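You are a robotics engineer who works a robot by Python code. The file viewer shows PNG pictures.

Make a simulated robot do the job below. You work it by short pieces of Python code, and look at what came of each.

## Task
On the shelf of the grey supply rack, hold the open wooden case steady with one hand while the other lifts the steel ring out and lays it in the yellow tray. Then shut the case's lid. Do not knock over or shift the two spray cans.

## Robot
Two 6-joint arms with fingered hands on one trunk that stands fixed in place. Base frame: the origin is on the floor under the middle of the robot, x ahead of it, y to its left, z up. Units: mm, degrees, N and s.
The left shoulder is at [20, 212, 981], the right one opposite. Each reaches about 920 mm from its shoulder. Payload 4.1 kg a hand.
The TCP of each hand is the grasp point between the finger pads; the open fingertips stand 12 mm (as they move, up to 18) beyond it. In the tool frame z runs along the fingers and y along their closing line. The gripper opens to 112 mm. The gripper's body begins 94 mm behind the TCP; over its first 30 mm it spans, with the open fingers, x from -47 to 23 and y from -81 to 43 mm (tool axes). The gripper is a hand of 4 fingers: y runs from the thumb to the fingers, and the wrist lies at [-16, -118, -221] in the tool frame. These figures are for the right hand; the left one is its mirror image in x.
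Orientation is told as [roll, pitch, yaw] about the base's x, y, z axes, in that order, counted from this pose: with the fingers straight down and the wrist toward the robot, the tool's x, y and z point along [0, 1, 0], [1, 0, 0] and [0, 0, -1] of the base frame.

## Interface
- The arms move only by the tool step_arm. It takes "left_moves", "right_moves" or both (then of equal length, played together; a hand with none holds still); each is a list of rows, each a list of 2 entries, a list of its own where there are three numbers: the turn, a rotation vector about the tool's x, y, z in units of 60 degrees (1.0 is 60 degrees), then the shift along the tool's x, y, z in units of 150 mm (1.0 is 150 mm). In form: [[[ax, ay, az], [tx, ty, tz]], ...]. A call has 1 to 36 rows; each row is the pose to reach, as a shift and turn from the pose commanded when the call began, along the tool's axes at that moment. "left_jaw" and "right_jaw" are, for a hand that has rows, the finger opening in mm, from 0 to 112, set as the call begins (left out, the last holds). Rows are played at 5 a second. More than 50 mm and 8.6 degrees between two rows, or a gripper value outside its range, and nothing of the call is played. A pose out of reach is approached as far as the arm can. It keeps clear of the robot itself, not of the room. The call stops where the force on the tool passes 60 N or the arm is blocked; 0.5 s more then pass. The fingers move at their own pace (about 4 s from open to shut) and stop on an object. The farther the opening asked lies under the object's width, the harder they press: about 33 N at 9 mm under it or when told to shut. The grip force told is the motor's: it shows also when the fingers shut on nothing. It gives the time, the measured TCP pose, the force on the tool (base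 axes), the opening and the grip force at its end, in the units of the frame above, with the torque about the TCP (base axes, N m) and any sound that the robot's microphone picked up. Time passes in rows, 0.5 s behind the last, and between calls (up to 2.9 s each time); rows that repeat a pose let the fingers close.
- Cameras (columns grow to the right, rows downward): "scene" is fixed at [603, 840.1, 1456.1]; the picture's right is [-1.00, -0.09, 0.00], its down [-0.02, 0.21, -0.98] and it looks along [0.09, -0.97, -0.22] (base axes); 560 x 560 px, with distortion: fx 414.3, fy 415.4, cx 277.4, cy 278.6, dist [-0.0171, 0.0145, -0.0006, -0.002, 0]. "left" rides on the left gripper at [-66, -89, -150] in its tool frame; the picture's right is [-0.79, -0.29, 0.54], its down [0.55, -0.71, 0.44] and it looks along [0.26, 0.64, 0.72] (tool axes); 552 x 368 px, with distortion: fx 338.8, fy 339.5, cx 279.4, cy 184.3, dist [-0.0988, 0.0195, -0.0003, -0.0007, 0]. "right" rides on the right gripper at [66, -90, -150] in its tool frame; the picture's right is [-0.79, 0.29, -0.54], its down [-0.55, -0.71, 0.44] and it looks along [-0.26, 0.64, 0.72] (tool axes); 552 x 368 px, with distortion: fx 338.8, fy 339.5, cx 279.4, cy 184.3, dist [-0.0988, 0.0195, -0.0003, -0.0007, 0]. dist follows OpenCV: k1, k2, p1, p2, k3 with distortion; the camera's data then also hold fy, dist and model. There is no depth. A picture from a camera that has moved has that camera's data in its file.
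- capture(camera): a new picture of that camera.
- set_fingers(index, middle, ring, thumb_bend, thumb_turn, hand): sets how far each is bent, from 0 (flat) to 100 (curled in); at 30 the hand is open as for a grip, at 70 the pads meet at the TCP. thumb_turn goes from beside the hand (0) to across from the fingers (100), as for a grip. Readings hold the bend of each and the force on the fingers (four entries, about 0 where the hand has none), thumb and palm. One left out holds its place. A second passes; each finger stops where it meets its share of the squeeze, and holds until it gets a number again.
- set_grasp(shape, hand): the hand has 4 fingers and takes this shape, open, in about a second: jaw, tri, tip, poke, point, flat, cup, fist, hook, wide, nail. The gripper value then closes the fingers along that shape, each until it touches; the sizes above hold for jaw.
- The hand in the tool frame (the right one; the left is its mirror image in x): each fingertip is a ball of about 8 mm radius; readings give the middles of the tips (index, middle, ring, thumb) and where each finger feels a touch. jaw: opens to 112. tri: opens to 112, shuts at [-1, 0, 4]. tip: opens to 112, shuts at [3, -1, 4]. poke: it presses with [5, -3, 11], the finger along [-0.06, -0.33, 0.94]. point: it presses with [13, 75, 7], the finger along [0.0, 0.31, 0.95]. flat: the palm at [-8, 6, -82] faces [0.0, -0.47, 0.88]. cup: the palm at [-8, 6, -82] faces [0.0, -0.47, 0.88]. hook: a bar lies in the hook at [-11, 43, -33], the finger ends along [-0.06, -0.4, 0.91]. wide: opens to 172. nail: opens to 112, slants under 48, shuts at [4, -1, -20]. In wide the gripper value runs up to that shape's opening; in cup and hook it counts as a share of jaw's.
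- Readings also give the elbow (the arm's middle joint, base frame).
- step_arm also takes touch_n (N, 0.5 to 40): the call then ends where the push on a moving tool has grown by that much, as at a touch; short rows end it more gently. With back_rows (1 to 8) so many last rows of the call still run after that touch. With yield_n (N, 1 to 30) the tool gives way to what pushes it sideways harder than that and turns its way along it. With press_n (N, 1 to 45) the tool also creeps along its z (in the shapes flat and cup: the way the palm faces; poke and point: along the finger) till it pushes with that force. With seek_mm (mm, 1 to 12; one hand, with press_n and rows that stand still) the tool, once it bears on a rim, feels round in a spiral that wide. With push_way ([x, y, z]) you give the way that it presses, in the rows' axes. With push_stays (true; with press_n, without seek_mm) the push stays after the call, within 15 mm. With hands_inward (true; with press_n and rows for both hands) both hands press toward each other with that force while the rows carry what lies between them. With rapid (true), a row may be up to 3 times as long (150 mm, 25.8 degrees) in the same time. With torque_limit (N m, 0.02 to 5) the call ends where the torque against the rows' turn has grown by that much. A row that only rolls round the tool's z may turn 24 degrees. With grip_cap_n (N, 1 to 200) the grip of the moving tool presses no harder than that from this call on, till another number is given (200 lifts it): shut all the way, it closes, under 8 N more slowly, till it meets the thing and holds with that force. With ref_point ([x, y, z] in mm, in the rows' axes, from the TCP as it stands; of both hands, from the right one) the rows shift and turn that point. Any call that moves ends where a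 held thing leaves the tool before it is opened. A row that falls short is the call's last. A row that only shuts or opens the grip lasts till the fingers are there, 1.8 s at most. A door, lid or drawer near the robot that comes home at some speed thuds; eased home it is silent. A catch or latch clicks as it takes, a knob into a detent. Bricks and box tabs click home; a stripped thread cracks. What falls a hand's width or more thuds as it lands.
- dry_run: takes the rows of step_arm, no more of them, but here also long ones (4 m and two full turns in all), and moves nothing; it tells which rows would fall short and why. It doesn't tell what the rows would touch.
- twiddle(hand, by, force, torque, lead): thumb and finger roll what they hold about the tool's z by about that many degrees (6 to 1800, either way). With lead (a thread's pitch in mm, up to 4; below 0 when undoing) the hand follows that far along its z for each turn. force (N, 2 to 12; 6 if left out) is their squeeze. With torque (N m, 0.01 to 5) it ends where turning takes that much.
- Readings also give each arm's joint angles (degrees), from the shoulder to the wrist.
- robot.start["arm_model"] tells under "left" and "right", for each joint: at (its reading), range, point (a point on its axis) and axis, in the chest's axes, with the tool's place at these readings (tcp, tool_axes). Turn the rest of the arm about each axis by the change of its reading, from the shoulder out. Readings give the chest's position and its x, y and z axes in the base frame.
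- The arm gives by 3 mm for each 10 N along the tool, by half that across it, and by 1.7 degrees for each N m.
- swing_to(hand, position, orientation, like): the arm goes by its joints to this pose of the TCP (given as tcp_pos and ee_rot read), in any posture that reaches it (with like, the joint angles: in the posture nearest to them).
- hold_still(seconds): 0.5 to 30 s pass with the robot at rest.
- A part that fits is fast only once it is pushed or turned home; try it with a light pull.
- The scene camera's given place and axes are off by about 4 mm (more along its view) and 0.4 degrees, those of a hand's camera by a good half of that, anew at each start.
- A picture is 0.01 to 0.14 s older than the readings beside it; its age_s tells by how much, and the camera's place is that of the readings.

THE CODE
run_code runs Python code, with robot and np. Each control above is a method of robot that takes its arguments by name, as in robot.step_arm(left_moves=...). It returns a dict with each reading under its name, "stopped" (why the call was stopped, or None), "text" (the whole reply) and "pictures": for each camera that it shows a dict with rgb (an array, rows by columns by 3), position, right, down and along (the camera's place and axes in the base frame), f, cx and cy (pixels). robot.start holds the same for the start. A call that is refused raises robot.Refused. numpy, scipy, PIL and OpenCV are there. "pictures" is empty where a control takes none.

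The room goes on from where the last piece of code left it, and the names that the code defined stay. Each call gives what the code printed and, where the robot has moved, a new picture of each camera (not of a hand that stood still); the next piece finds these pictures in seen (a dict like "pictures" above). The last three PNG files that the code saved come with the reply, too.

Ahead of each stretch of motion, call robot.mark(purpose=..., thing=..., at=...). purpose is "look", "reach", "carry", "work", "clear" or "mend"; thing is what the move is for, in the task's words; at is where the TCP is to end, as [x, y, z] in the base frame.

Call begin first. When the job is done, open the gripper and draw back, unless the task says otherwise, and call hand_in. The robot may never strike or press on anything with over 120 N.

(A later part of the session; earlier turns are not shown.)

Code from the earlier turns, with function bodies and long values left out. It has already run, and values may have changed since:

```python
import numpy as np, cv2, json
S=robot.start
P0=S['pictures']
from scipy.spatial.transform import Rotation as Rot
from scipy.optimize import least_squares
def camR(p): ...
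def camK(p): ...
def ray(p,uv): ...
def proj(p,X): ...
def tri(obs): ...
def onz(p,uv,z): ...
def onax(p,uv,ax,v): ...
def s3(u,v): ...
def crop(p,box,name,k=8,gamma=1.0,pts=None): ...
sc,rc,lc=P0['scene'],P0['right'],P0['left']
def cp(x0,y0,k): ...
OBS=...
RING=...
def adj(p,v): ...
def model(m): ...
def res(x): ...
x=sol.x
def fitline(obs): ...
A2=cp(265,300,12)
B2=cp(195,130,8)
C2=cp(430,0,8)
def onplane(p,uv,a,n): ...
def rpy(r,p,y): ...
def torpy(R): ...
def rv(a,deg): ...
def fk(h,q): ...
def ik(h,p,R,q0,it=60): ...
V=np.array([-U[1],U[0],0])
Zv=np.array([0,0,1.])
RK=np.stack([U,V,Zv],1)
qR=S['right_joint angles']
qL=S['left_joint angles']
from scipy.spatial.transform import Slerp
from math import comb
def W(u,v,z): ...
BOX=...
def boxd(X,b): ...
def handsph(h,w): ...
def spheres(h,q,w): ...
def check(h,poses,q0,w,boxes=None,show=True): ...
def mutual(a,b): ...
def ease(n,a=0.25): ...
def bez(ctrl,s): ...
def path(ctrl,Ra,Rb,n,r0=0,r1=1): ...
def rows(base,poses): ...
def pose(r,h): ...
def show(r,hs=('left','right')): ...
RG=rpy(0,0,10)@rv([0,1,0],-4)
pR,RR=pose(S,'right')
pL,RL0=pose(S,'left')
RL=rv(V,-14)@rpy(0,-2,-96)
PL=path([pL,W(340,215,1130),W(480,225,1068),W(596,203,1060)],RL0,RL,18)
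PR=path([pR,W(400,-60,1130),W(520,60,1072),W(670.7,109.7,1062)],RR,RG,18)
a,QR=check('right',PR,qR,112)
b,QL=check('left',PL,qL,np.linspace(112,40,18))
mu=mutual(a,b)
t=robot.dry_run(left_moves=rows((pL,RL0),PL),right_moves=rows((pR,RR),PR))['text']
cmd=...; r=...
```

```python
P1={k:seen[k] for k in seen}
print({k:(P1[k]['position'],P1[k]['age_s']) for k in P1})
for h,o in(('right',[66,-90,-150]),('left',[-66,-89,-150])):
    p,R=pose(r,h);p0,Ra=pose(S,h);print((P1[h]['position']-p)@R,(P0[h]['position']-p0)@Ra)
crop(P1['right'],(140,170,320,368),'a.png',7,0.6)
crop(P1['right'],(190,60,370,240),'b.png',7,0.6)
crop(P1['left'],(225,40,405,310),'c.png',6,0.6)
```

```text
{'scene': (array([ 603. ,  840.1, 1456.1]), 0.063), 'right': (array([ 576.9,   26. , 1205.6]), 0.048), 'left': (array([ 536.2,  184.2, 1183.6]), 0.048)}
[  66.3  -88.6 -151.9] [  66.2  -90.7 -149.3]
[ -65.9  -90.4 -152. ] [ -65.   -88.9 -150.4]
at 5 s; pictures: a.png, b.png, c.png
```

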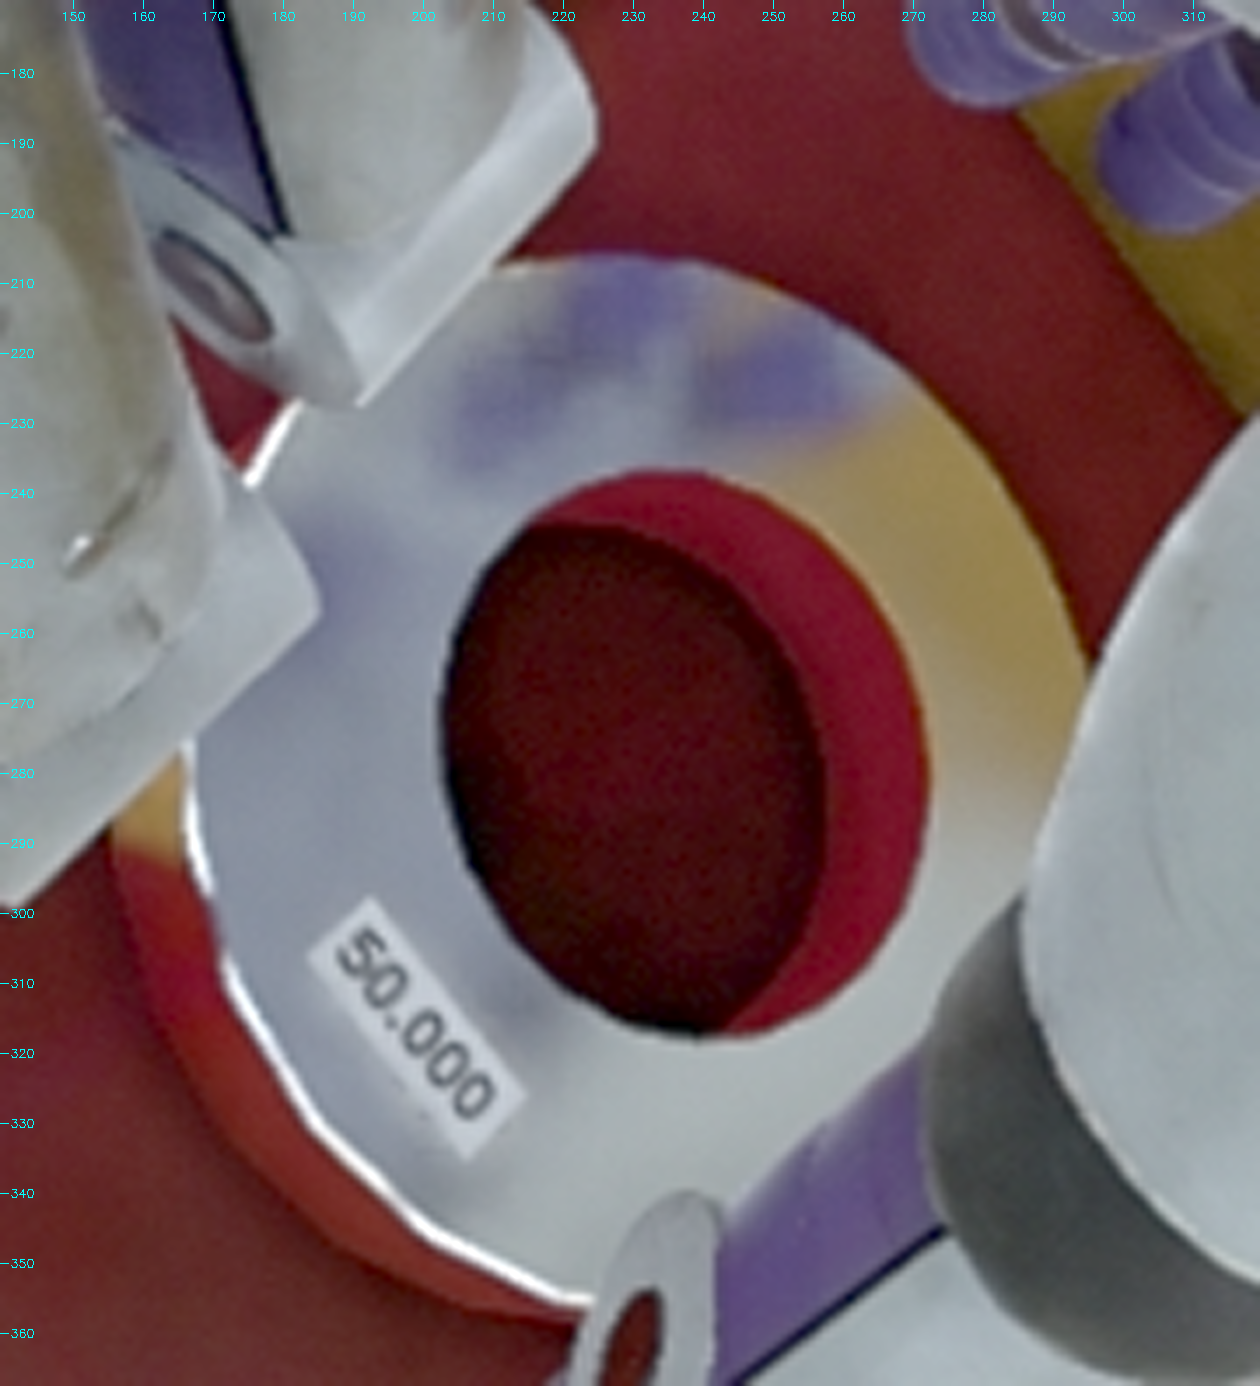

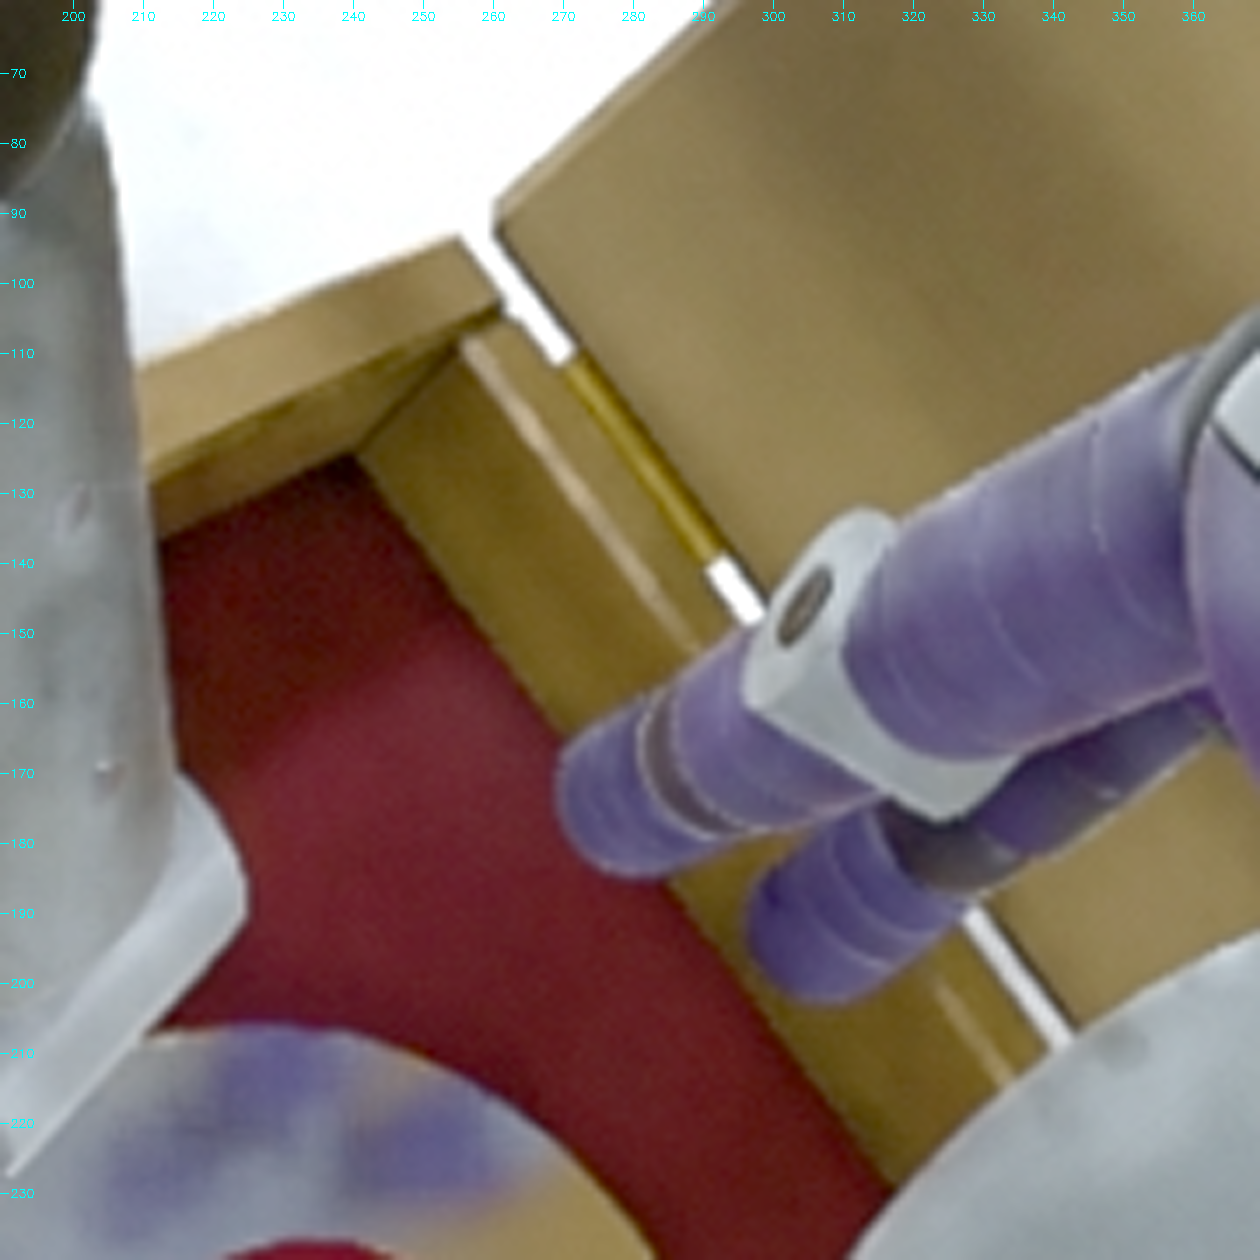

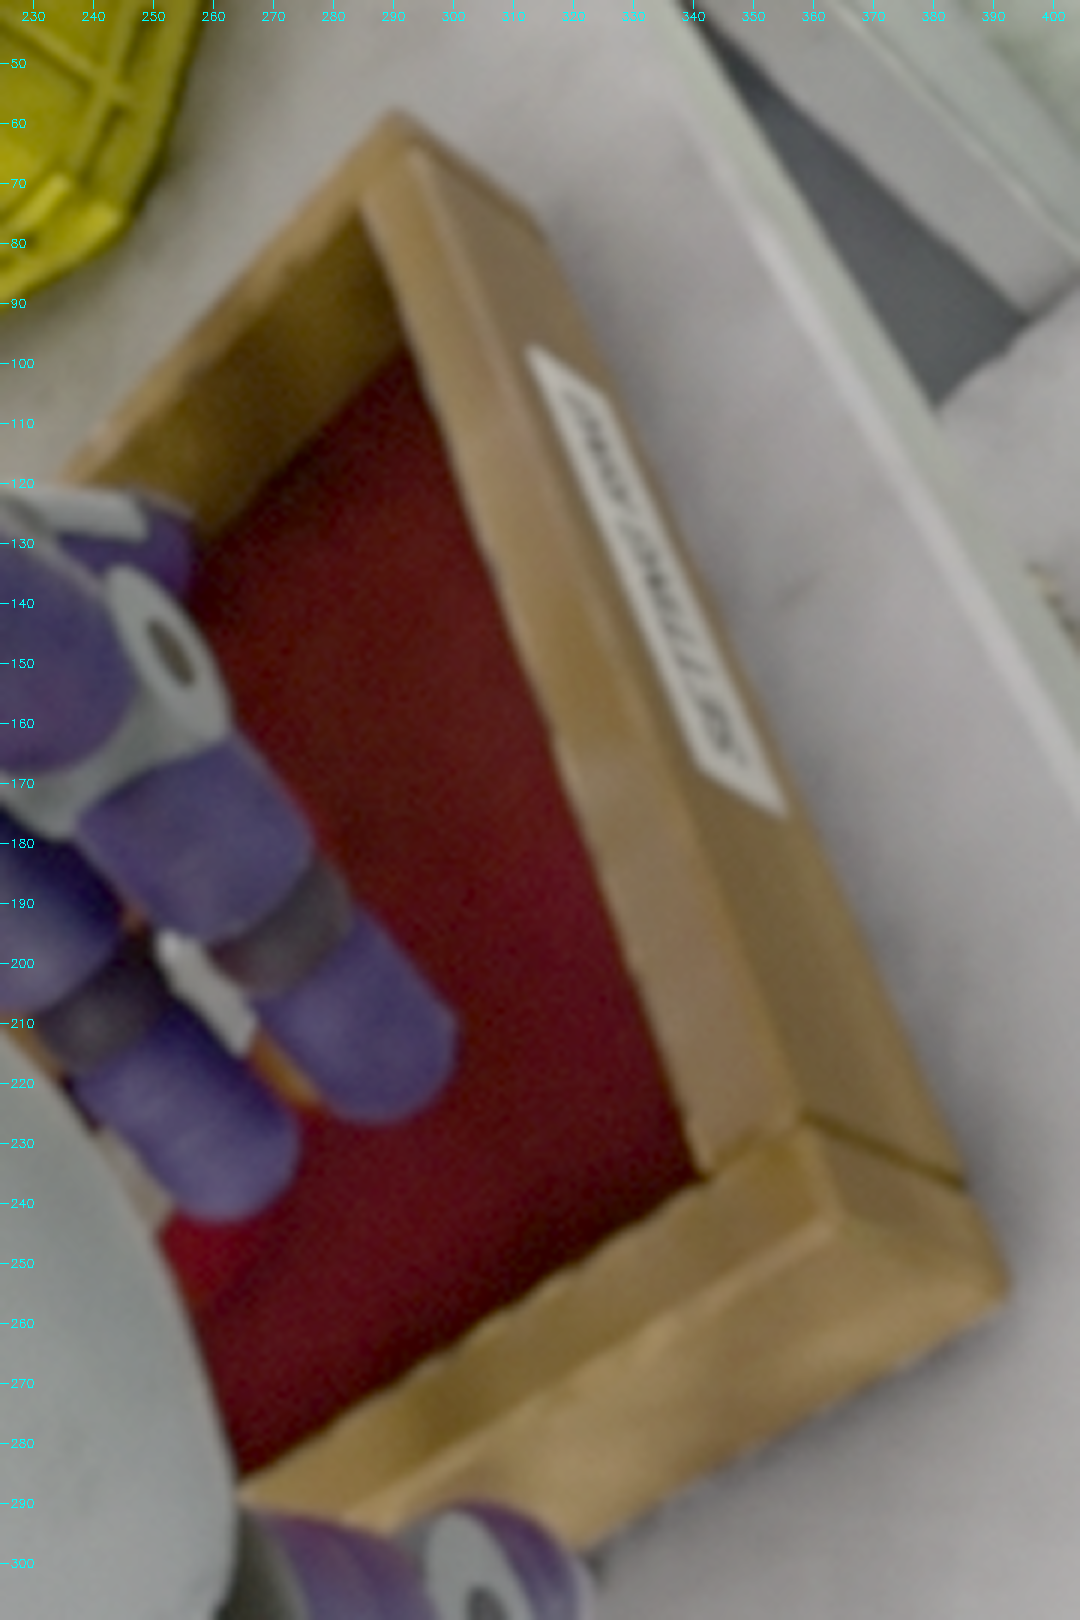

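```python
A3=cp(140,170,7);B3=cp(190,60,7);C3=cp(225,40,6)
OBS2=OBS+[('r1','BLt',B3(458,233)),('r1','lBL',B3(492,222)),('r1','fBL',B3(352,455)),
('l1','FRt',C3(398,103)),('l1','FRb',C3(538,220)),('l1','FLt',C3(840,1225)),('l1','FLb',C3(1016,1292)),('l1','iFL',C3(708,1180)),('l1','iFR',C3(360,205)),('l1','BLb',(168,363.5))][:-1]
RING2=RING+[('r1','i',[A3(*q) for q in [(437,720),(470,590),(560,503),(665,470),(790,520),(880,625),(930,780),(890,930),(820,1005),(725,1038),(600,1008),(480,880)]]),
('r1','o',[A3(*q) for q in [(620,252),(780,290),(900,365),(1010,490),(1085,660),(182,800),(222,985),(310,1130),(430,1240),(560,1302),(265,440)]]),
('r1','ib',[A3(*q) for q in [(590,523),(700,560),(790,660),(826,800),(800,930)]]),
('r1','ob',[A3(*q) for q in [(110,870),(150,1010),(240,1160),(380,1280),(480,1313)]])]
def adjc(p,v):
    q=dict(p);Rc=camR(p);R=Rc@Rot.from_rotvec(np.radians(v[3:6])).as_matrix()
    q['position']=np.array(p['position'])+Rc@v[:3];q['right'],q['down'],q['along']=R.T;return q
def mkc(x):
    c={'s':adjc(sc,x[0:6]),'r':adjc(rc,x[6:12]),'l':adjc(lc,x[12:18]),'r1':adjc(P1['right'],x[6:12]),'l1':adjc(P1['left'],x[12:18])}
    for i,k in enumerate(('r','l','r1','l1')): c[k]=adj(c[k],x[36+6*i:42+6*i])
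    return c
def res2(x):
    cams=mkc(x);P=model(x[18:30]);r=[]
    for c,k,uv in OBS2: r+=list((proj(cams[c],P[k])[0]-uv)/0.7)
    rx,ry,rz,ro,ri,rb=x[30:36]
    for c,k,uvs in RING2:
        for uv in uvs:
            X=onz(cams[c],uv,rz if len(k)==1 else rb); r.append((np.hypot(X[0]-rx,X[1]-ry)-(ro if k[0]=='o' else ri))/{'s':2,'r1':.5}.get(c,1))
    r+=list(x[0:3]/4)+list(x[3:6]/.4)+list(x[6:9]/2)+list(x[9:12]/.25)+list(x[12:15]/2)+list(x[15:18]/.25)+list((x[36:].reshape(4,6)/np.array([.8]*3+[.1]*3)).ravel())
    return np.array(r)
sol2=least_squares(res2,np.r_[np.zeros(18),x[18:35],1004,np.zeros(24)]);x2=sol2.x
sd=np.sqrt(np.diag(np.linalg.inv(sol2.jac.T@sol2.jac)))
np.set_printoptions(precision=2)
print(x2[:18].reshape(3,6));print(x2[36:].reshape(4,6));print(x2[18:36]);print(sd[18:36]);print(np.sqrt(np.mean(sol2.fun**2)))
np.set_printoptions(precision=1)
cams=mkc(x2);PM=model(x2[18:30])
for k in PM: print(k,PM[k]@RK)
print('ring',x2[30:33]@RK)
for h,c,ob in(('right','r1',[B3(637,795),B3(828,922)]),('left','l1',[C3(378,1042),C3(218,1140)])):
  for nm,(p,R) in(('meas',pose(r,h)),('cmd',cmd[h])):
    T=np.array([p+R@np.array(t) for t in r[h+'_fingertips'][:2]]);print(h,nm,(proj(cams[c],T)-ob).ravel(),(proj(P1[h],T)-ob).ravel())
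```

```text
[[ 1.36  0.55  3.89  0.09  0.33  0.06]
 [-0.29 -3.08  1.01 -0.01  0.45  0.11]
 [-0.1  -1.38  0.42 -0.18 -0.03  0.03]]
[[ 0.24 -0.39 -0.01 -0.05 -0.03  0.01]
 [-0.04  0.17  0.4   0.03 -0.01  0.  ]
 [ 0.04  0.64  0.05  0.   -0.01 -0.05]
 [-0.2  -0.27 -0.38  0.02  0.01  0.02]]
[ 678.17  -33.97  999.8   -12.08  218.55  197.3    31.1    11.82  105.14    4.56  214.34    7.65  678.23  -33.78 1023.96   47.16   24.48 1007.63]
[1.29 1.25 1.93 0.18 0.96 0.74 0.55 0.27 0.54 0.59 1.24 1.08 1.3  1.27 1.86 0.23 0.17 1.98]
0.8270170566983926
FLb [561.3 206.6 999.8]
FLt [ 561.3  206.6 1030.9]
iFL [ 573.1  194.7 1030.9]
fFL [ 573.1  194.7 1007.4]
FRb [561.    9.3 999.8]
FRt [ 561.     9.3 1030.9]
iFR [ 572.8   21.1 1030.9]
fFR [ 572.8   21.1 1007.4]
BLb [779.8 206.3 999.8]
BLt [ 779.8  206.3 1030.9]
iBL [ 768.   194.5 1030.9]
fBL [ 768.   194.5 1007.4]
BRb [779.5   9.  999.8]
BRt [ 779.5    9.  1030.9]
iBR [ 767.7   20.8 1030.9]
fBR [ 767.7   20.8 1007.4]
lBL [ 783.1  206.3 1034.1]
lTL [ 839.   206.2 1241. ]
lBR [ 782.8    9.  1034.1]
lTR [ 838.7    8.9 1241. ]
ring [ 670.4  108.  1024. ]
right meas [1.1 0.7 1.3 0. ] [ 2.9 -4.4  3.  -5. ]
right cmd [ 3.3 -4.6  3.7 -5.1] [  5.   -9.8   5.3 -10.1]
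left meas [-0.2  0.1  1.  -0.2] [ 0.1 -1.4  1.3 -1.7]
left cmd [-3.4  0.1 -2.3 -0.2] [-3.1 -1.4 -1.9 -1.7]
at 5 s; pictures: none, as the robot has not moved
```

```python
RING_C=x2[30:32].copy();ZF=1007.6
bL=pose(r,'left');tgt=W(603,200.6,1023)
robot.mark(purpose='reach',thing='wooden case',at=tgt.round().tolist())
PL=path([bL[0],W(603,200.6,1045),tgt],bL[1],bL[1],4)
r=robot.step_arm(left_moves=rows(bL,PL));show(r,['left'])
STILL=[[0,0,0],[0,0,0]]
if r['stopped'] is None and np.linalg.norm(r['left_force'])<4:
    robot.mark(purpose='work',thing='hold the wooden case steady',at=tgt.round().tolist())
    r=robot.step_arm(left_moves=[STILL],left_jaw=0,grip_cap_n=15);show(r,['left'])
```

```text
t 6.4 stopped None
left
  tcp_pos=[631.9, 71.9, 1024.9]
  ee_rot=[13.6, -3.7, -96.6]
  force=[0.5, 0.5, -0.1]
  wrist_torque=[0.0, 0.01, -0.02]
  gripper_width=40.6
  gripper_force=0.1
  bend=[56.0, 56.0, 56.0, 55.0, 100.0]
  finger forces=[0.0, 0.0, 0.1, 0.0, 0.1, 0.0]
  fingertips=[[-8.7, 27.0, 4.1], [10.8, 27.8, 4.4], [30.3, 27.8, 0.7], [0.3, -28.3, 2.7]]
  joint angles=[-14.4, 52.6, 0.0, 32.2, 19.7, 83.2, -87.9]
["left joints allow a turn about the tool's z of: [0.0, -50.0]"]
t 8.7 stopped None
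left
  tcp_pos=[633.1, 70.5, 1026.0]
  ee_rot=[13.8, -3.7, -96.8]
  force=[-0.7, -2.5, 0.3]
  wrist_torque=[-0.01, 0.02, -0.03]
  gripper_width=8.8
  gripper_force=14.9
  bend=[68.0, 67.0, 65.0, 66.0, 100.0]
  finger forces=[8.9, 4.5, 1.3, 0.1, 12.2, 0.0]
  fingertips=[[-6.5, 9.8, 3.8], [10.7, 11.7, 4.1], [29.6, 14.8, 0.1], [-0.1, -13.2, 2.6]]
  joint angles=[-14.5, 52.6, 0.0, 32.2, 19.8, 83.3, -87.9]
['left_touch: [[-5.3, 4.7, 4.3], [12.4, 6.7, 3.7], [29.6, 9.2, -0.5], [-1.3, -7.6, 3.5]]', "left joints allow a turn about the tool's z of: [0.0, -50.0]"]
at 9 s; pictures: scene, left
```

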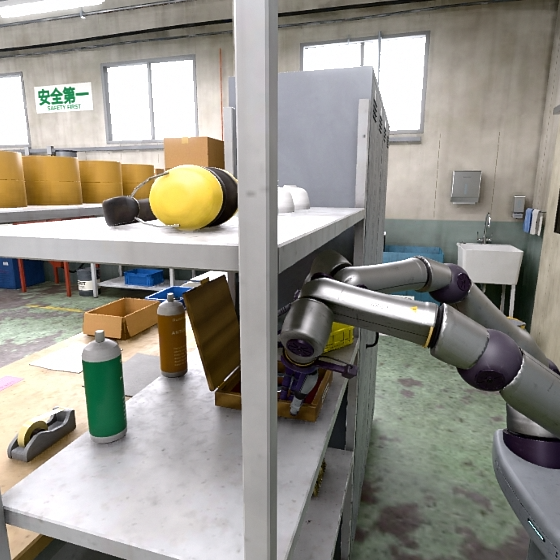

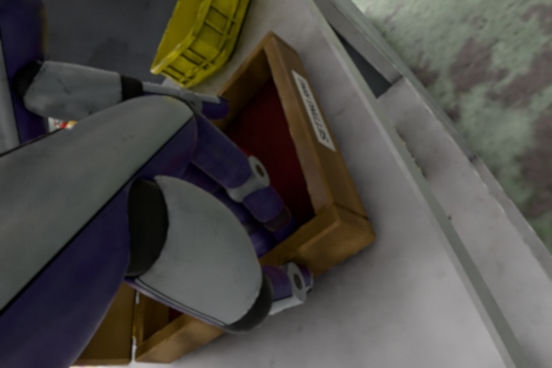

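```python
print(r['right_tcp_pos'],fk('right',r['right_joint angles'])[0],cmd['right'][0])
bR=((np.array(r['right_tcp_pos'])*2+cmd['right'][0])/3,RG)
RG2=RG@rv([1,0,0],-1.3)
print('tip dz',(np.array(r['right_fingertips'])@RG2.T)[:,2])
tgt=np.r_[RING_C,1018.0]
robot.mark(purpose='reach',thing='steel ring',at=tgt.round().tolist())
PR=[(np.r_[RING_C,z],RG2) for z in(1048,1036,1027,1023,1021,1019.5,1018)]
r=robot.step_arm(right_moves=rows(bR,PR),touch_n=2.0);show(r)
```

```text
[677.2, -34.1, 1058.9] [ 677.8  -33.7 1059.9] [ 678.9  -32.1 1062. ]
tip dz [-3.1 -1.3 46.1 -2.7]
t 11.2 stopped None
left
  tcp_pos=[633.1, 70.5, 1026.0]
  ee_rot=[13.7, -3.7, -96.9]
  force=[-1.3, -2.7, 0.6]
  wrist_torque=[-0.03, 0.0, -0.03]
  gripper_width=8.5
  gripper_force=14.9
  bend=[68.0, 67.0, 66.0, 66.0, 100.0]
  finger forces=[9.0, 4.5, 1.8, 0.0, 12.4, 0.1]
  fingertips=[[-6.5, 9.8, 3.8], [10.7, 11.7, 4.1], [29.6, 14.8, 0.1], [-0.1, -13.2, 2.6]]
  joint angles=[-14.5, 52.6, 0.0, 32.1, 19.8, 83.3, -88.0]
right
  tcp_pos=[678.8, -32.7, 1018.5]
  ee_rot=[-4.1, -1.2, 10.0]
  force=[-0.1, -0.1, 1.4]
  wrist_torque=[-0.03, 0.07, -0.04]
  gripper_width=111.8
  gripper_force=0.1
  bend=[30.0, 30.0, 94.0, 30.0, 97.0]
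  finger forces=[0.1, 0.0, 0.0, 0.0, 1.1, 0.0]
  fingertips=[[12.3, 63.2, 3.7], [-10.7, 64.6, 3.5], [-26.9, -20.8, -44.8], [-0.3, -64.7, 2.2]]
  joint angles=[-28.1, 46.9, 0.0, 66.6, -43.4, 45.1, 35.5]
['left_touch: [[-6.3, 3.6, 3.2], [11.6, 5.9, 4.6], [30.4, 9.4, -0.2], [-0.6, -7.2, 3.3]]', 'right_touch: [-, -, -, [0.4, -64.4, 9.2]]', "right joints allow a turn about the tool's z of: [50.0, -40.0]"]
at 11 s; pictures: scene, right
```

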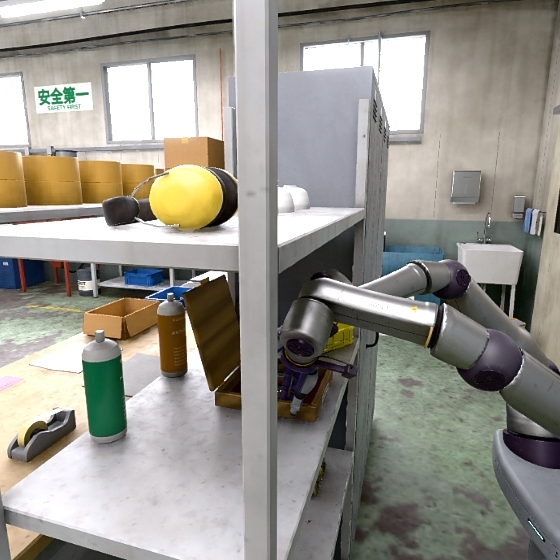

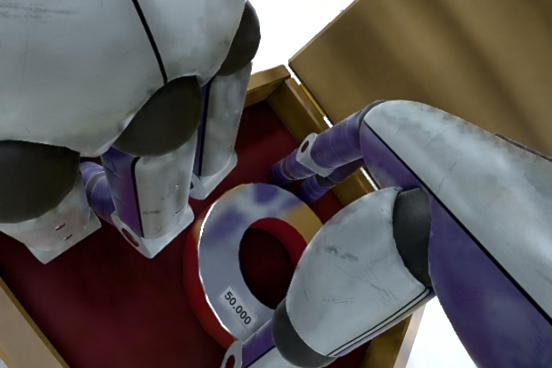

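```python
cR=(np.r_[RING_C,1018.0],RG2);tg=(np.r_[RING_C,1019.0],RG2)
r=robot.step_arm(right_moves=rows(cR,[tg]*4),right_jaw=70,grip_cap_n=30);cR=tg;show(r,['right'])
```

```text
t 12.4 stopped None
right
  tcp_pos=[678.4, -34.2, 1021.9]
  ee_rot=[-4.0, -0.8, 9.8]
  force=[-1.6, 0.4, 3.7]
  wrist_torque=[-0.02, 0.28, 0.0]
  gripper_width=86.7
  gripper_force=10.1
  bend=[43.0, 45.0, 97.0, 35.0, 98.0]
  finger forces=[2.2, 1.1, 0.1, 0.1, 7.2, 0.1]
  fingertips=[[10.5, 45.3, 5.1], [-11.4, 44.1, 4.2], [-26.7, -21.4, -51.2], [0.2, -54.4, 4.1]]
  joint angles=[-28.2, 46.9, 0.0, 65.9, -42.6, 45.9, 34.8]
['left_touch: [[-6.2, 4.0, 3.6], [11.7, 5.3, 3.9], [30.0, 9.1, 0.4], [-0.2, -6.8, 2.8]]', 'right_touch: [[6.3, 40.2, 4.7], [-7.8, 37.9, 3.1], -, [0.6, -55.6, 7.9]]', "right joints allow a turn about the tool's z of: [50.0, -40.0]"]
at 12 s; pictures: scene, right
```

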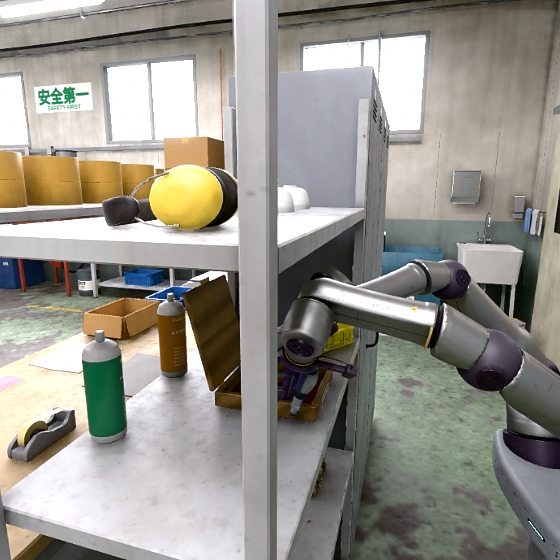

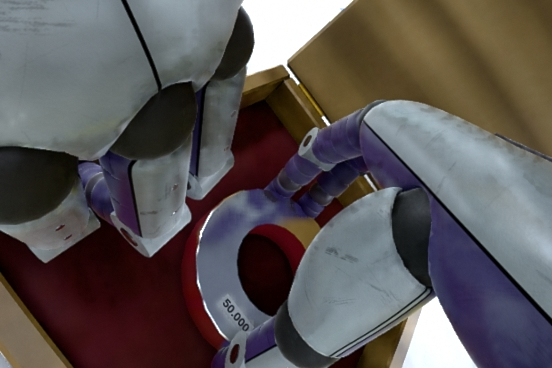

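```python
c=robot.capture(camera='right');print(c['text'])
crop(c['pictures']['right'],(160,140,350,368),'a.png',6,0.6)
```

```text
taken
at 12 s; pictures: a.png
```

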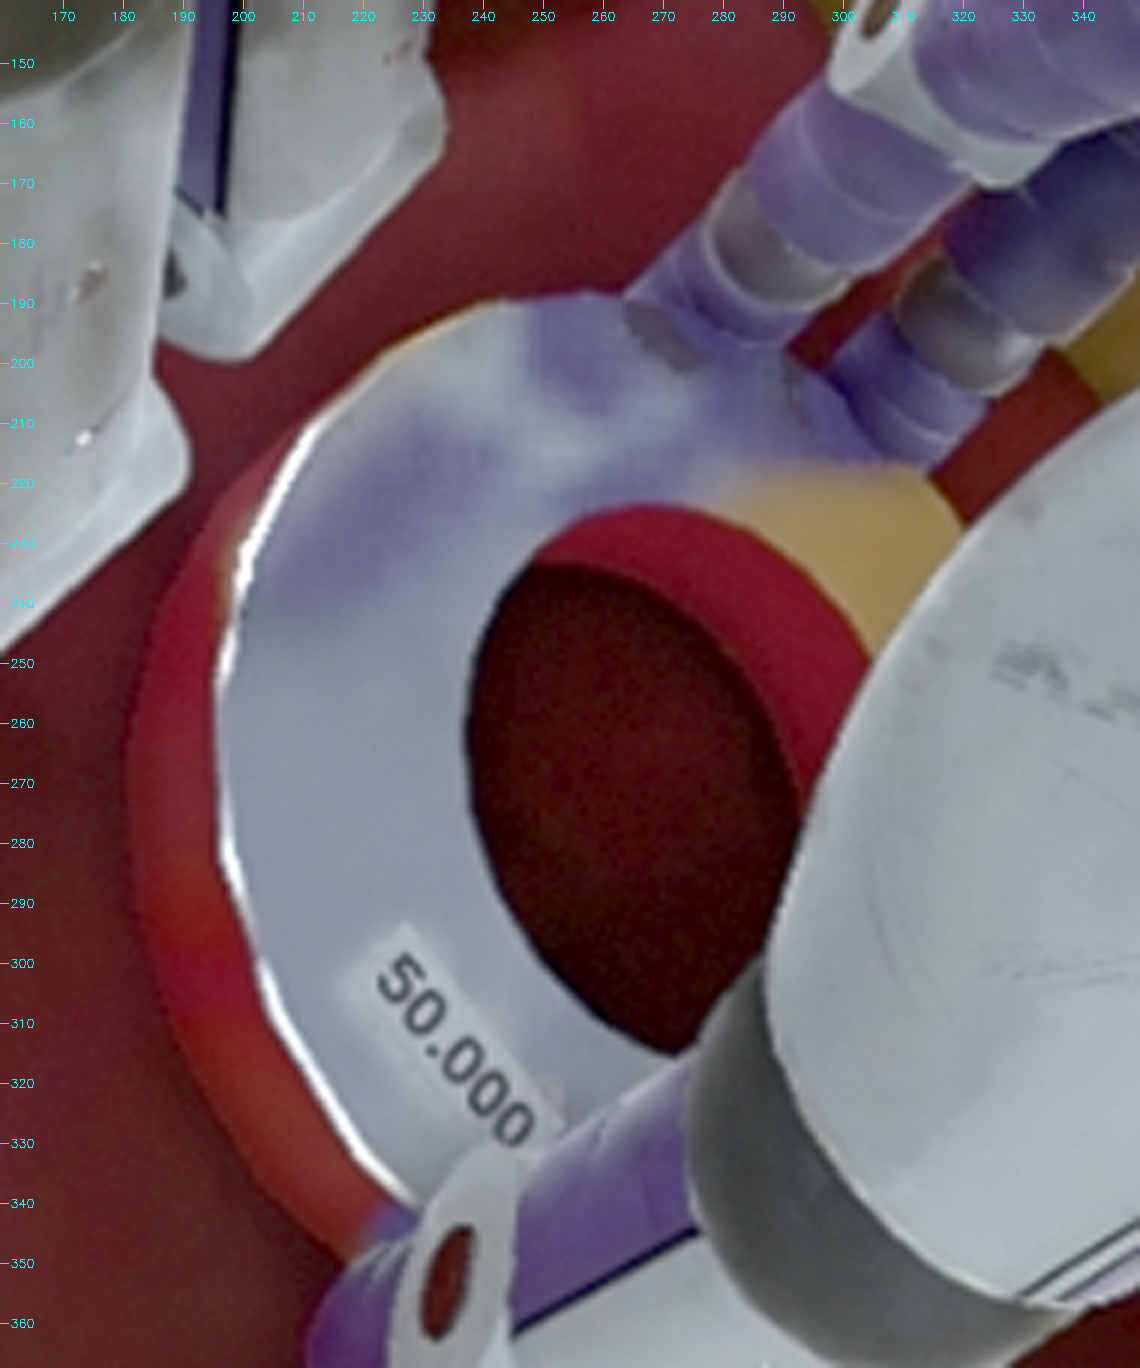

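```python
A4=cp(160,140,6);cc=adjc(c['pictures']['right'],x2[6:12])
def fitring(cam,inner,outer,z0):
    def f(q):
        return [np.hypot(*(onz(cam,uv,q[2])[:2]-q[:2]))-rr for L,rr in((inner,24.5),(outer,47.2)) for uv in L]
    s=least_squares(f,z0);return s.x,np.abs(s.fun).max()
print(fitring(cc,[A4(*q) for q in[(463,730),(535,555),(655,503),(780,555),(870,655),(520,920),(670,1057)]],[A4(*q) for q in[(585,290),(400,338),(260,510),(212,700),(255,970),(380,1192),(960,520)]],[672,-35,1024]))
robot.mark(purpose='carry',thing='steel ring',at=[674,-42,1052])
PR=[(cR[0]+np.array(d,float),RG2) for d in([0,0,2],[0,0,6],[0,-1,13],[-1,-3,23],[-4,-8,33])]
r=robot.step_arm(right_moves=rows(cR,PR));cR=PR[-1];show(r)
```

```text
(array([ 675. ,  -35.5, 1023.1]), np.float64(0.7336069739446494))
t 13.9 stopped None
left
  tcp_pos=[633.2, 70.9, 1026.0]
  ee_rot=[13.6, -3.7, -96.7]
  force=[-1.1, -2.7, 0.1]
  wrist_torque=[-0.01, 0.02, -0.08]
  gripper_width=8.5
  gripper_force=15.2
  bend=[69.0, 67.0, 66.0, 66.0, 100.0]
  finger forces=[8.9, 4.4, 1.8, 0.0, 12.7, 0.0]
  fingertips=[[-7.3, 9.1, 4.9], [10.7, 11.7, 4.1], [29.6, 14.8, 0.1], [-0.1, -13.2, 2.6]]
  joint angles=[-14.5, 52.6, 0.0, 32.1, 19.7, 83.4, -88.0]
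right
  tcp_pos=[674.7, -40.9, 1053.6]
  ee_rot=[-4.0, -1.4, 10.1]
  force=[0.0, 0.5, -2.7]
  wrist_torque=[-0.02, -0.03, 0.01]
  gripper_width=81.8
  gripper_force=22.3
  bend=[44.0, 45.0, 100.0, 39.0, 99.0]
  finger forces=[8.6, 8.6, 0.0, 0.1, 15.5, 0.1]
  fingertips=[[9.9, 44.1, 4.8], [-11.0, 42.9, 4.1], [-27.4, -23.2, -58.2], [-0.3, -51.1, 3.8]]
  joint angles=[-29.0, 45.9, 0.0, 61.2, -39.7, 50.4, 30.5]
['left_touch: [[-6.0, 4.2, 3.8], [12.2, 5.3, 3.2], [30.0, 9.1, -0.1], [-1.2, -6.9, 3.4]]', 'right_touch: [[6.4, 40.1, 4.5], [-9.5, 38.5, 3.9], -, [-2.1, -44.8, 4.1]]', "right joints allow a turn about the tool's z of: [50.0, -40.0]"]
at 14 s; pictures: scene, right
```

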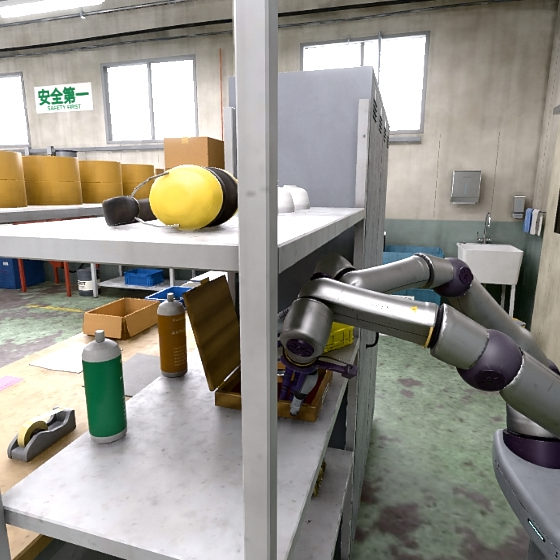

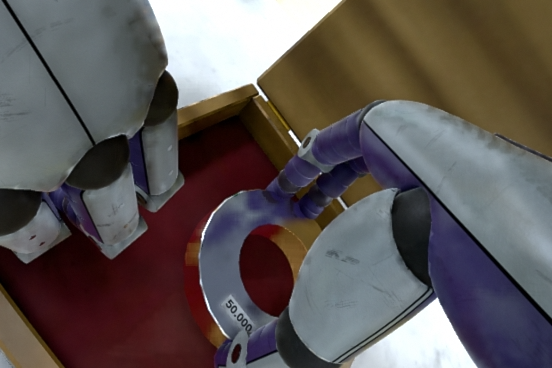

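```python
s_,r_,l_=cams['s'],cams['r'],cams['l']
print(tri([(s_,A2(822,415)),(r_,B2(385,640)),(l_,C2(652,205))]))
print(tri([(s_,A2(525,468)),(r_,B2(222,240)),(l_,C2(145,280))]))
print('upper bottom front',fitline([(s_,s3(836,820)),(s_,s3(1088,657)),(r_,s3(830,5)),(r_,s3(1145,295)),(l_,s3(655,0)),(l_,s3(275,338))]))
print('post',onz(r_,s3(836,885),1000)@RK)
TA=np.array([[.7071,.7071,0],[.7071,-.7071,0],[0,0,1]]).T
for q in [(245,300),(590,980),(640,1022),(940,862),(992,790),(915,630),(690,215),(270,230),(560,165)]: print(q,onz(r_,B2(*q),1054)@TA)
for q in [(275,322),(490,268),(560,320),(660,500),(840,880)]: print('fl',q,onz(r_,B2(*q),1003)@TA)
TR=TA@np.array([184,652,0])
print(TR)
RT=RG2
PR=path([cR[0],[670,-70,1082],[630,-200,1084],[TR[0],TR[1],1082]],cR[1],RT,12)
a,QR=check('right',PR+[(np.r_[TR[:2],1015],RT)],r['right_joint angles'],84)
b,_=check('left',[pose(r,'left')],r['left_joint angles'],9);print(mutual(a,b))
crop(cams['l1'],(150,0,300,120),'a.png',8,0.7,pts=[TA@np.array([a_,b_,z_]) for a_ in(86,180,274) for b_ in(588,722) for z_ in(1000,1054)])
```

```text
(array([ 542.4, -287.7, 1051.7]), [[-0.4, -0.6], [0.2, 0.3], [-0.1, 1.4]])
(array([ 610.6, -227.2, 1057.1]), [[-0.0, 0.0], [0.1, -0.7], [0.7, 0.3]])
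upper bottom front (array([ 543.2, 1370.7,   12.3]), array([-0.1,  0.7, -0.9, -0.7,  0.8,  0.3]))
post [ 528.9 -305.2 1000. ]
(245, 300) [ 257.1  592.2 1054. ]
(590, 980) [ 102.4  592.1 1054. ]
(640, 1022) [  90.6  598.2 1054. ]
(940, 862) [  90.2  691.2 1054. ]
(992, 790) [  98.8  716.4 1054. ]
(915, 630) [ 139.1  719.2 1054. ]
(690, 215) [ 250.4  719.4 1054. ]
(270, 230) [ 270.9  606.2 1054. ]
(560, 165) [ 270.2  689.6 1054. ]
fl (275, 322) [ 269.3  634.7 1003. ]
fl (490, 268) [ 268.6  700.9 1003. ]
fl (560, 320) [ 250.7  713.4 1003. ]
fl (660, 500) [ 199.1  714.7 1003. ]
fl (840, 880) [  97.3  708.5 1003. ]
[ 591.1 -330.9    0. ]
right {'upper': (23, 'wrist', 7), 'shelf': (6, 'idxtip', 12), 'postR': (12, 'wrist', 12), 'postL': (400, 'cam', 0), 'locker': (57, 'wrist', 12)} 
 qend [ -1.2  20.6   0.   92.2 -26.8  30.8   1.5] max dq [ 3.2  3.5  0.  12.1  4.3 13.   4.8]
left {'upper': (44, 'w2', 0), 'shelf': (16, 'idxtip', 0), 'postR': (464, 'midpip', 0), 'postL': (181, 'wrist', 0), 'locker': (506, 'midpip', 0)} 
 qend [-14.6  53.    0.   31.1  19.7  83.9 -87.5] max dq [0.1 0.4 0.  1.  0.  0.5 0.5]
(61, 'palm', 'palm', 0)
at 14 s; pictures: a.png
```

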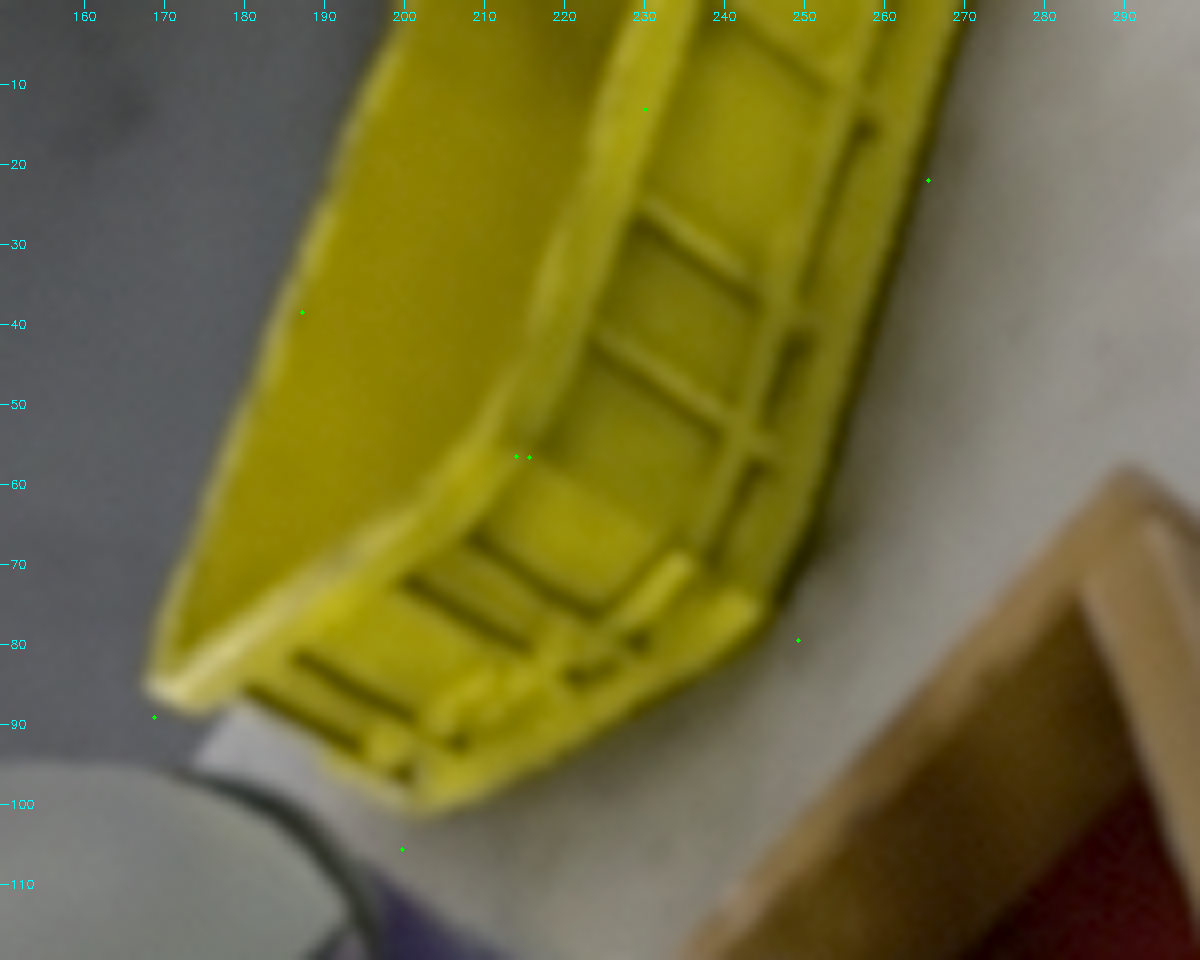

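```python
TR=TA@np.array([195,654,0]);RT=rv(Zv,-2)@RG2
PR=path([cR[0],[670,-65,1084],[635,-190,1084],[TR[0],TR[1],1082]],cR[1],RT,12)
a,QR=check('right',PR+[(np.r_[TR[:2],1015],RT)],r['right_joint angles'],84)
print(np.array([p for p,_ in PR]))
robot.mark(purpose='carry',thing='steel ring to the yellow tray',at=[round(TR[0]),round(TR[1]),1016])
r=robot.step_arm(right_moves=rows(cR,PR));cR=PR[-1];show(r,['right'])
```

```text
right {'upper': (23, 'wrist', 6), 'shelf': (6, 'idxtip', 12), 'postR': (24, 'wrist', 11), 'postL': (399, 'cam', 0), 'locker': (69, 'wrist', 11)} 
 qend [ -2.2  21.8   0.   91.7 -30.7  30.9   7.3] max dq [ 3.2  3.4  0.  12.4  5.4 13.   5.6]
[[ 673.1  -47.2 1057.5]
 [ 668.7  -65.5 1067. ]
 [ 661.6  -92.8 1074. ]
 [ 653.9 -121.9 1078. ]
 [ 646.1 -151.1 1080.4]
 [ 638.3 -180.4 1081.8]
 [ 630.4 -209.8 1082.5]
 [ 622.7 -239.1 1082.7]
 [ 614.9 -268.5 1082.6]
 [ 607.6 -296.6 1082.4]
 [ 602.3 -317.1 1082.1]
 [ 600.3 -324.6 1082. ]]
t 16.8 stopped None
right
  tcp_pos=[599.9, -323.2, 1082.4]
  ee_rot=[-4.0, -1.2, 8.1]
  force=[0.7, -1.4, -2.7]
  wrist_torque=[-0.01, -0.01, 0.01]
  gripper_width=79.6
  gripper_force=30.3
  bend=[44.0, 45.0, 100.0, 39.0, 99.0]
  finger forces=[13.5, 13.9, 0.0, 0.0, 24.9, 0.0]
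  fingertips=[[10.2, 43.4, 3.7], [-11.2, 42.2, 4.4], [-27.8, -24.0, -64.0], [-0.6, -49.8, 3.5]]
  joint angles=[-5.6, 20.9, 0.0, 79.4, -25.6, 44.2, 2.0]
['left_touch: [[-5.7, 4.8, 4.5], [11.8, 6.2, 4.1], [29.6, 8.0, 0.0], [-1.2, -6.8, 2.6]]', 'right_touch: [[6.2, 39.7, 4.3], [-8.5, 37.9, 3.7], -, [-2.3, -45.0, 3.7]]', "right joints allow a turn about the tool's z of: [110.0, -50.0]"]
at 17 s; pictures: scene, right
```

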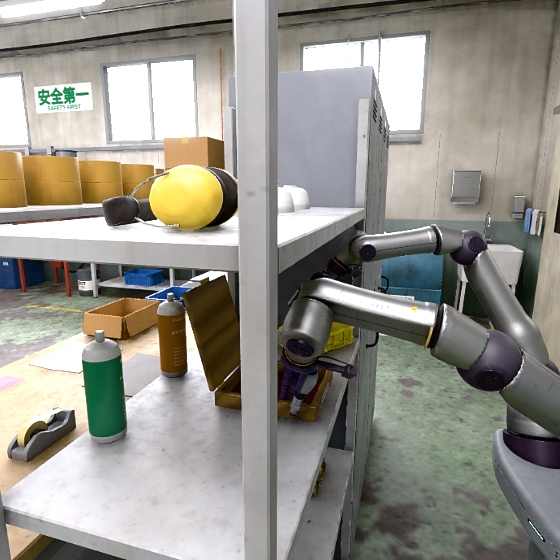

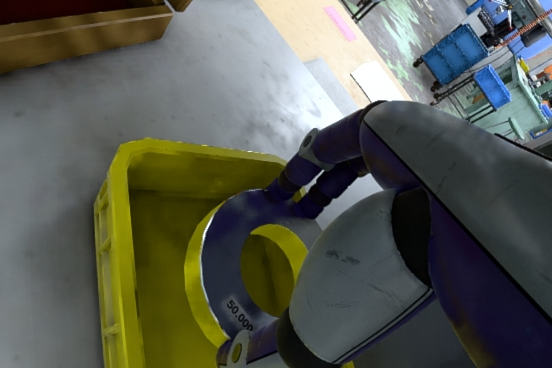

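```python
P2=dict(seen);cc=adjc(P2['right'],x2[6:12])
pts=[TA@np.array([a_,592,1055]) for a_ in range(150,271,20)]+[TA@np.array([270.5,b_,1055]) for b_ in range(600,721,20)]+[TA@np.array([269,b_,1003]) for b_ in range(600,721,20)]+[TA@np.array([a_,713,1003]) for a_ in range(100,271,20)]
crop(cc,(80,120,370,368),'a.png',5,0.55,pts=pts)
for uv in[(128,170),(134,280),(143,360),(160,152),(250,161)]: print(onz(cc,uv,1055)@TA)
print(proj(cc,[PM['BRb'],PM['BRt']]))
```

```text
[ 257.6  590.  1055. ]
[ 198.   587.6 1055. ]
[ 161.3  587.3 1055. ]
[ 271.   609.7 1055. ]
[ 271.1  675.4 1055. ]
[[162.2  36.8]
 [175.1  12.6]]
at 17 s; pictures: a.png
```

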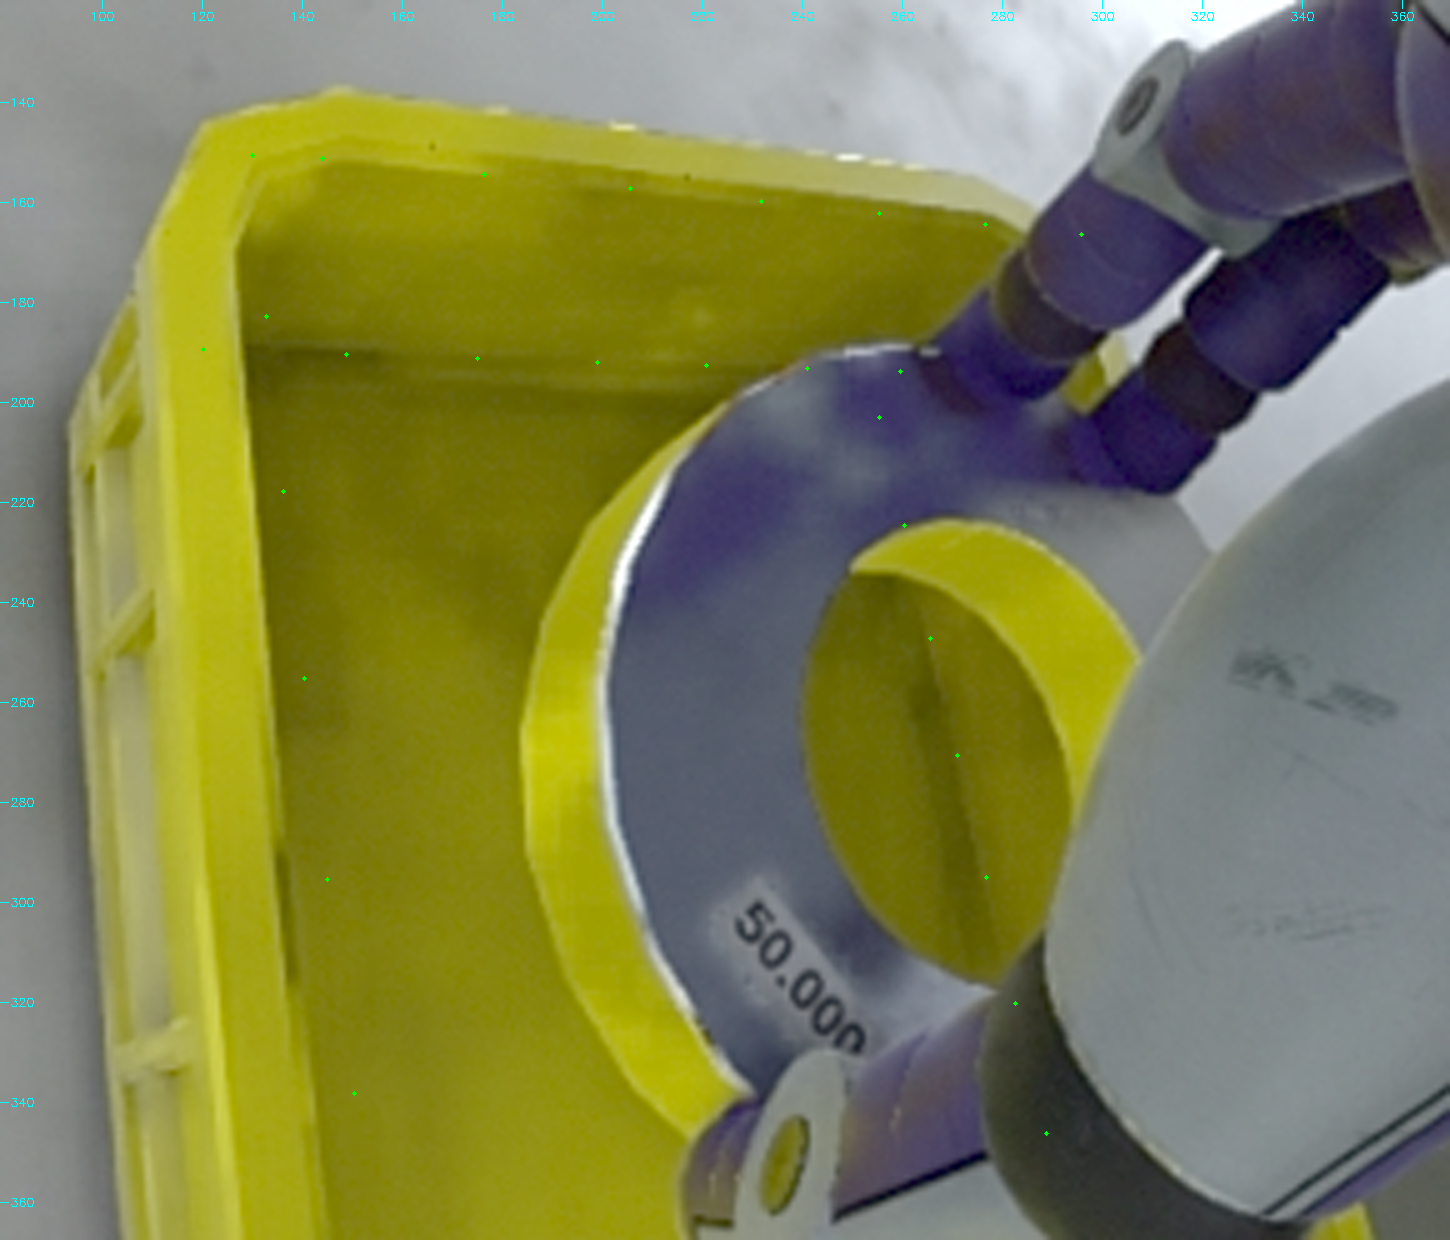

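```python
TR=TA@np.array([192,652.5,0])
PR=[(np.r_[TR[:2],z],RT) for z in(1072,1055,1040,1028,1022,1019,1017,1015,1013,1011,1009)]
r=robot.step_arm(right_moves=rows(cR,PR),touch_n=3.5);show(r,['right']);print(TR,fk('right',r['right_joint angles'])[0])
```

```text
t 20.4 stopped stopped in row 9 (right hand): the force on the tool changed by as much as was asked; the commanded pose now lies on the row's line, as far along as the tool got
right
  tcp_pos=[597.1, -324.3, 1019.0]
  ee_rot=[-4.1, -1.0, 8.1]
  force=[0.1, 0.0, -2.6]
  wrist_torque=[-0.01, 0.05, -0.03]
  gripper_width=79.6
  gripper_force=29.9
  bend=[44.0, 45.0, 100.0, 39.0, 99.0]
  finger forces=[13.5, 13.9, 0.0, 0.0, 25.7, 0.0]
  fingertips=[[10.2, 43.4, 3.7], [-11.2, 42.2, 4.4], [-27.8, -24.0, -64.0], [-0.3, -50.5, 4.1]]
  joint angles=[-2.5, 21.4, 0.0, 91.5, -30.7, 31.8, 7.3]
['left_touch: [[-5.9, 3.4, 5.1], [11.9, 6.4, 4.3], [30.3, 8.0, -0.2], [-1.3, -8.4, 3.5]]', 'right_touch: [[7.9, 40.0, 5.3], [-8.6, 37.8, 4.1], -, [-1.9, -45.1, 4.2]]', "right joints allow a turn about the tool's z of: [0.0, 0.0]", "stopped in row 9 (right hand): the force on the tool changed by as much as was asked; the commanded pose now lies on the row's line, as far along as the tool got"]
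[ 597.1 -325.6    0. ] [ 597.8 -324.4 1018.8]
at 20 s; pictures: scene, right
```

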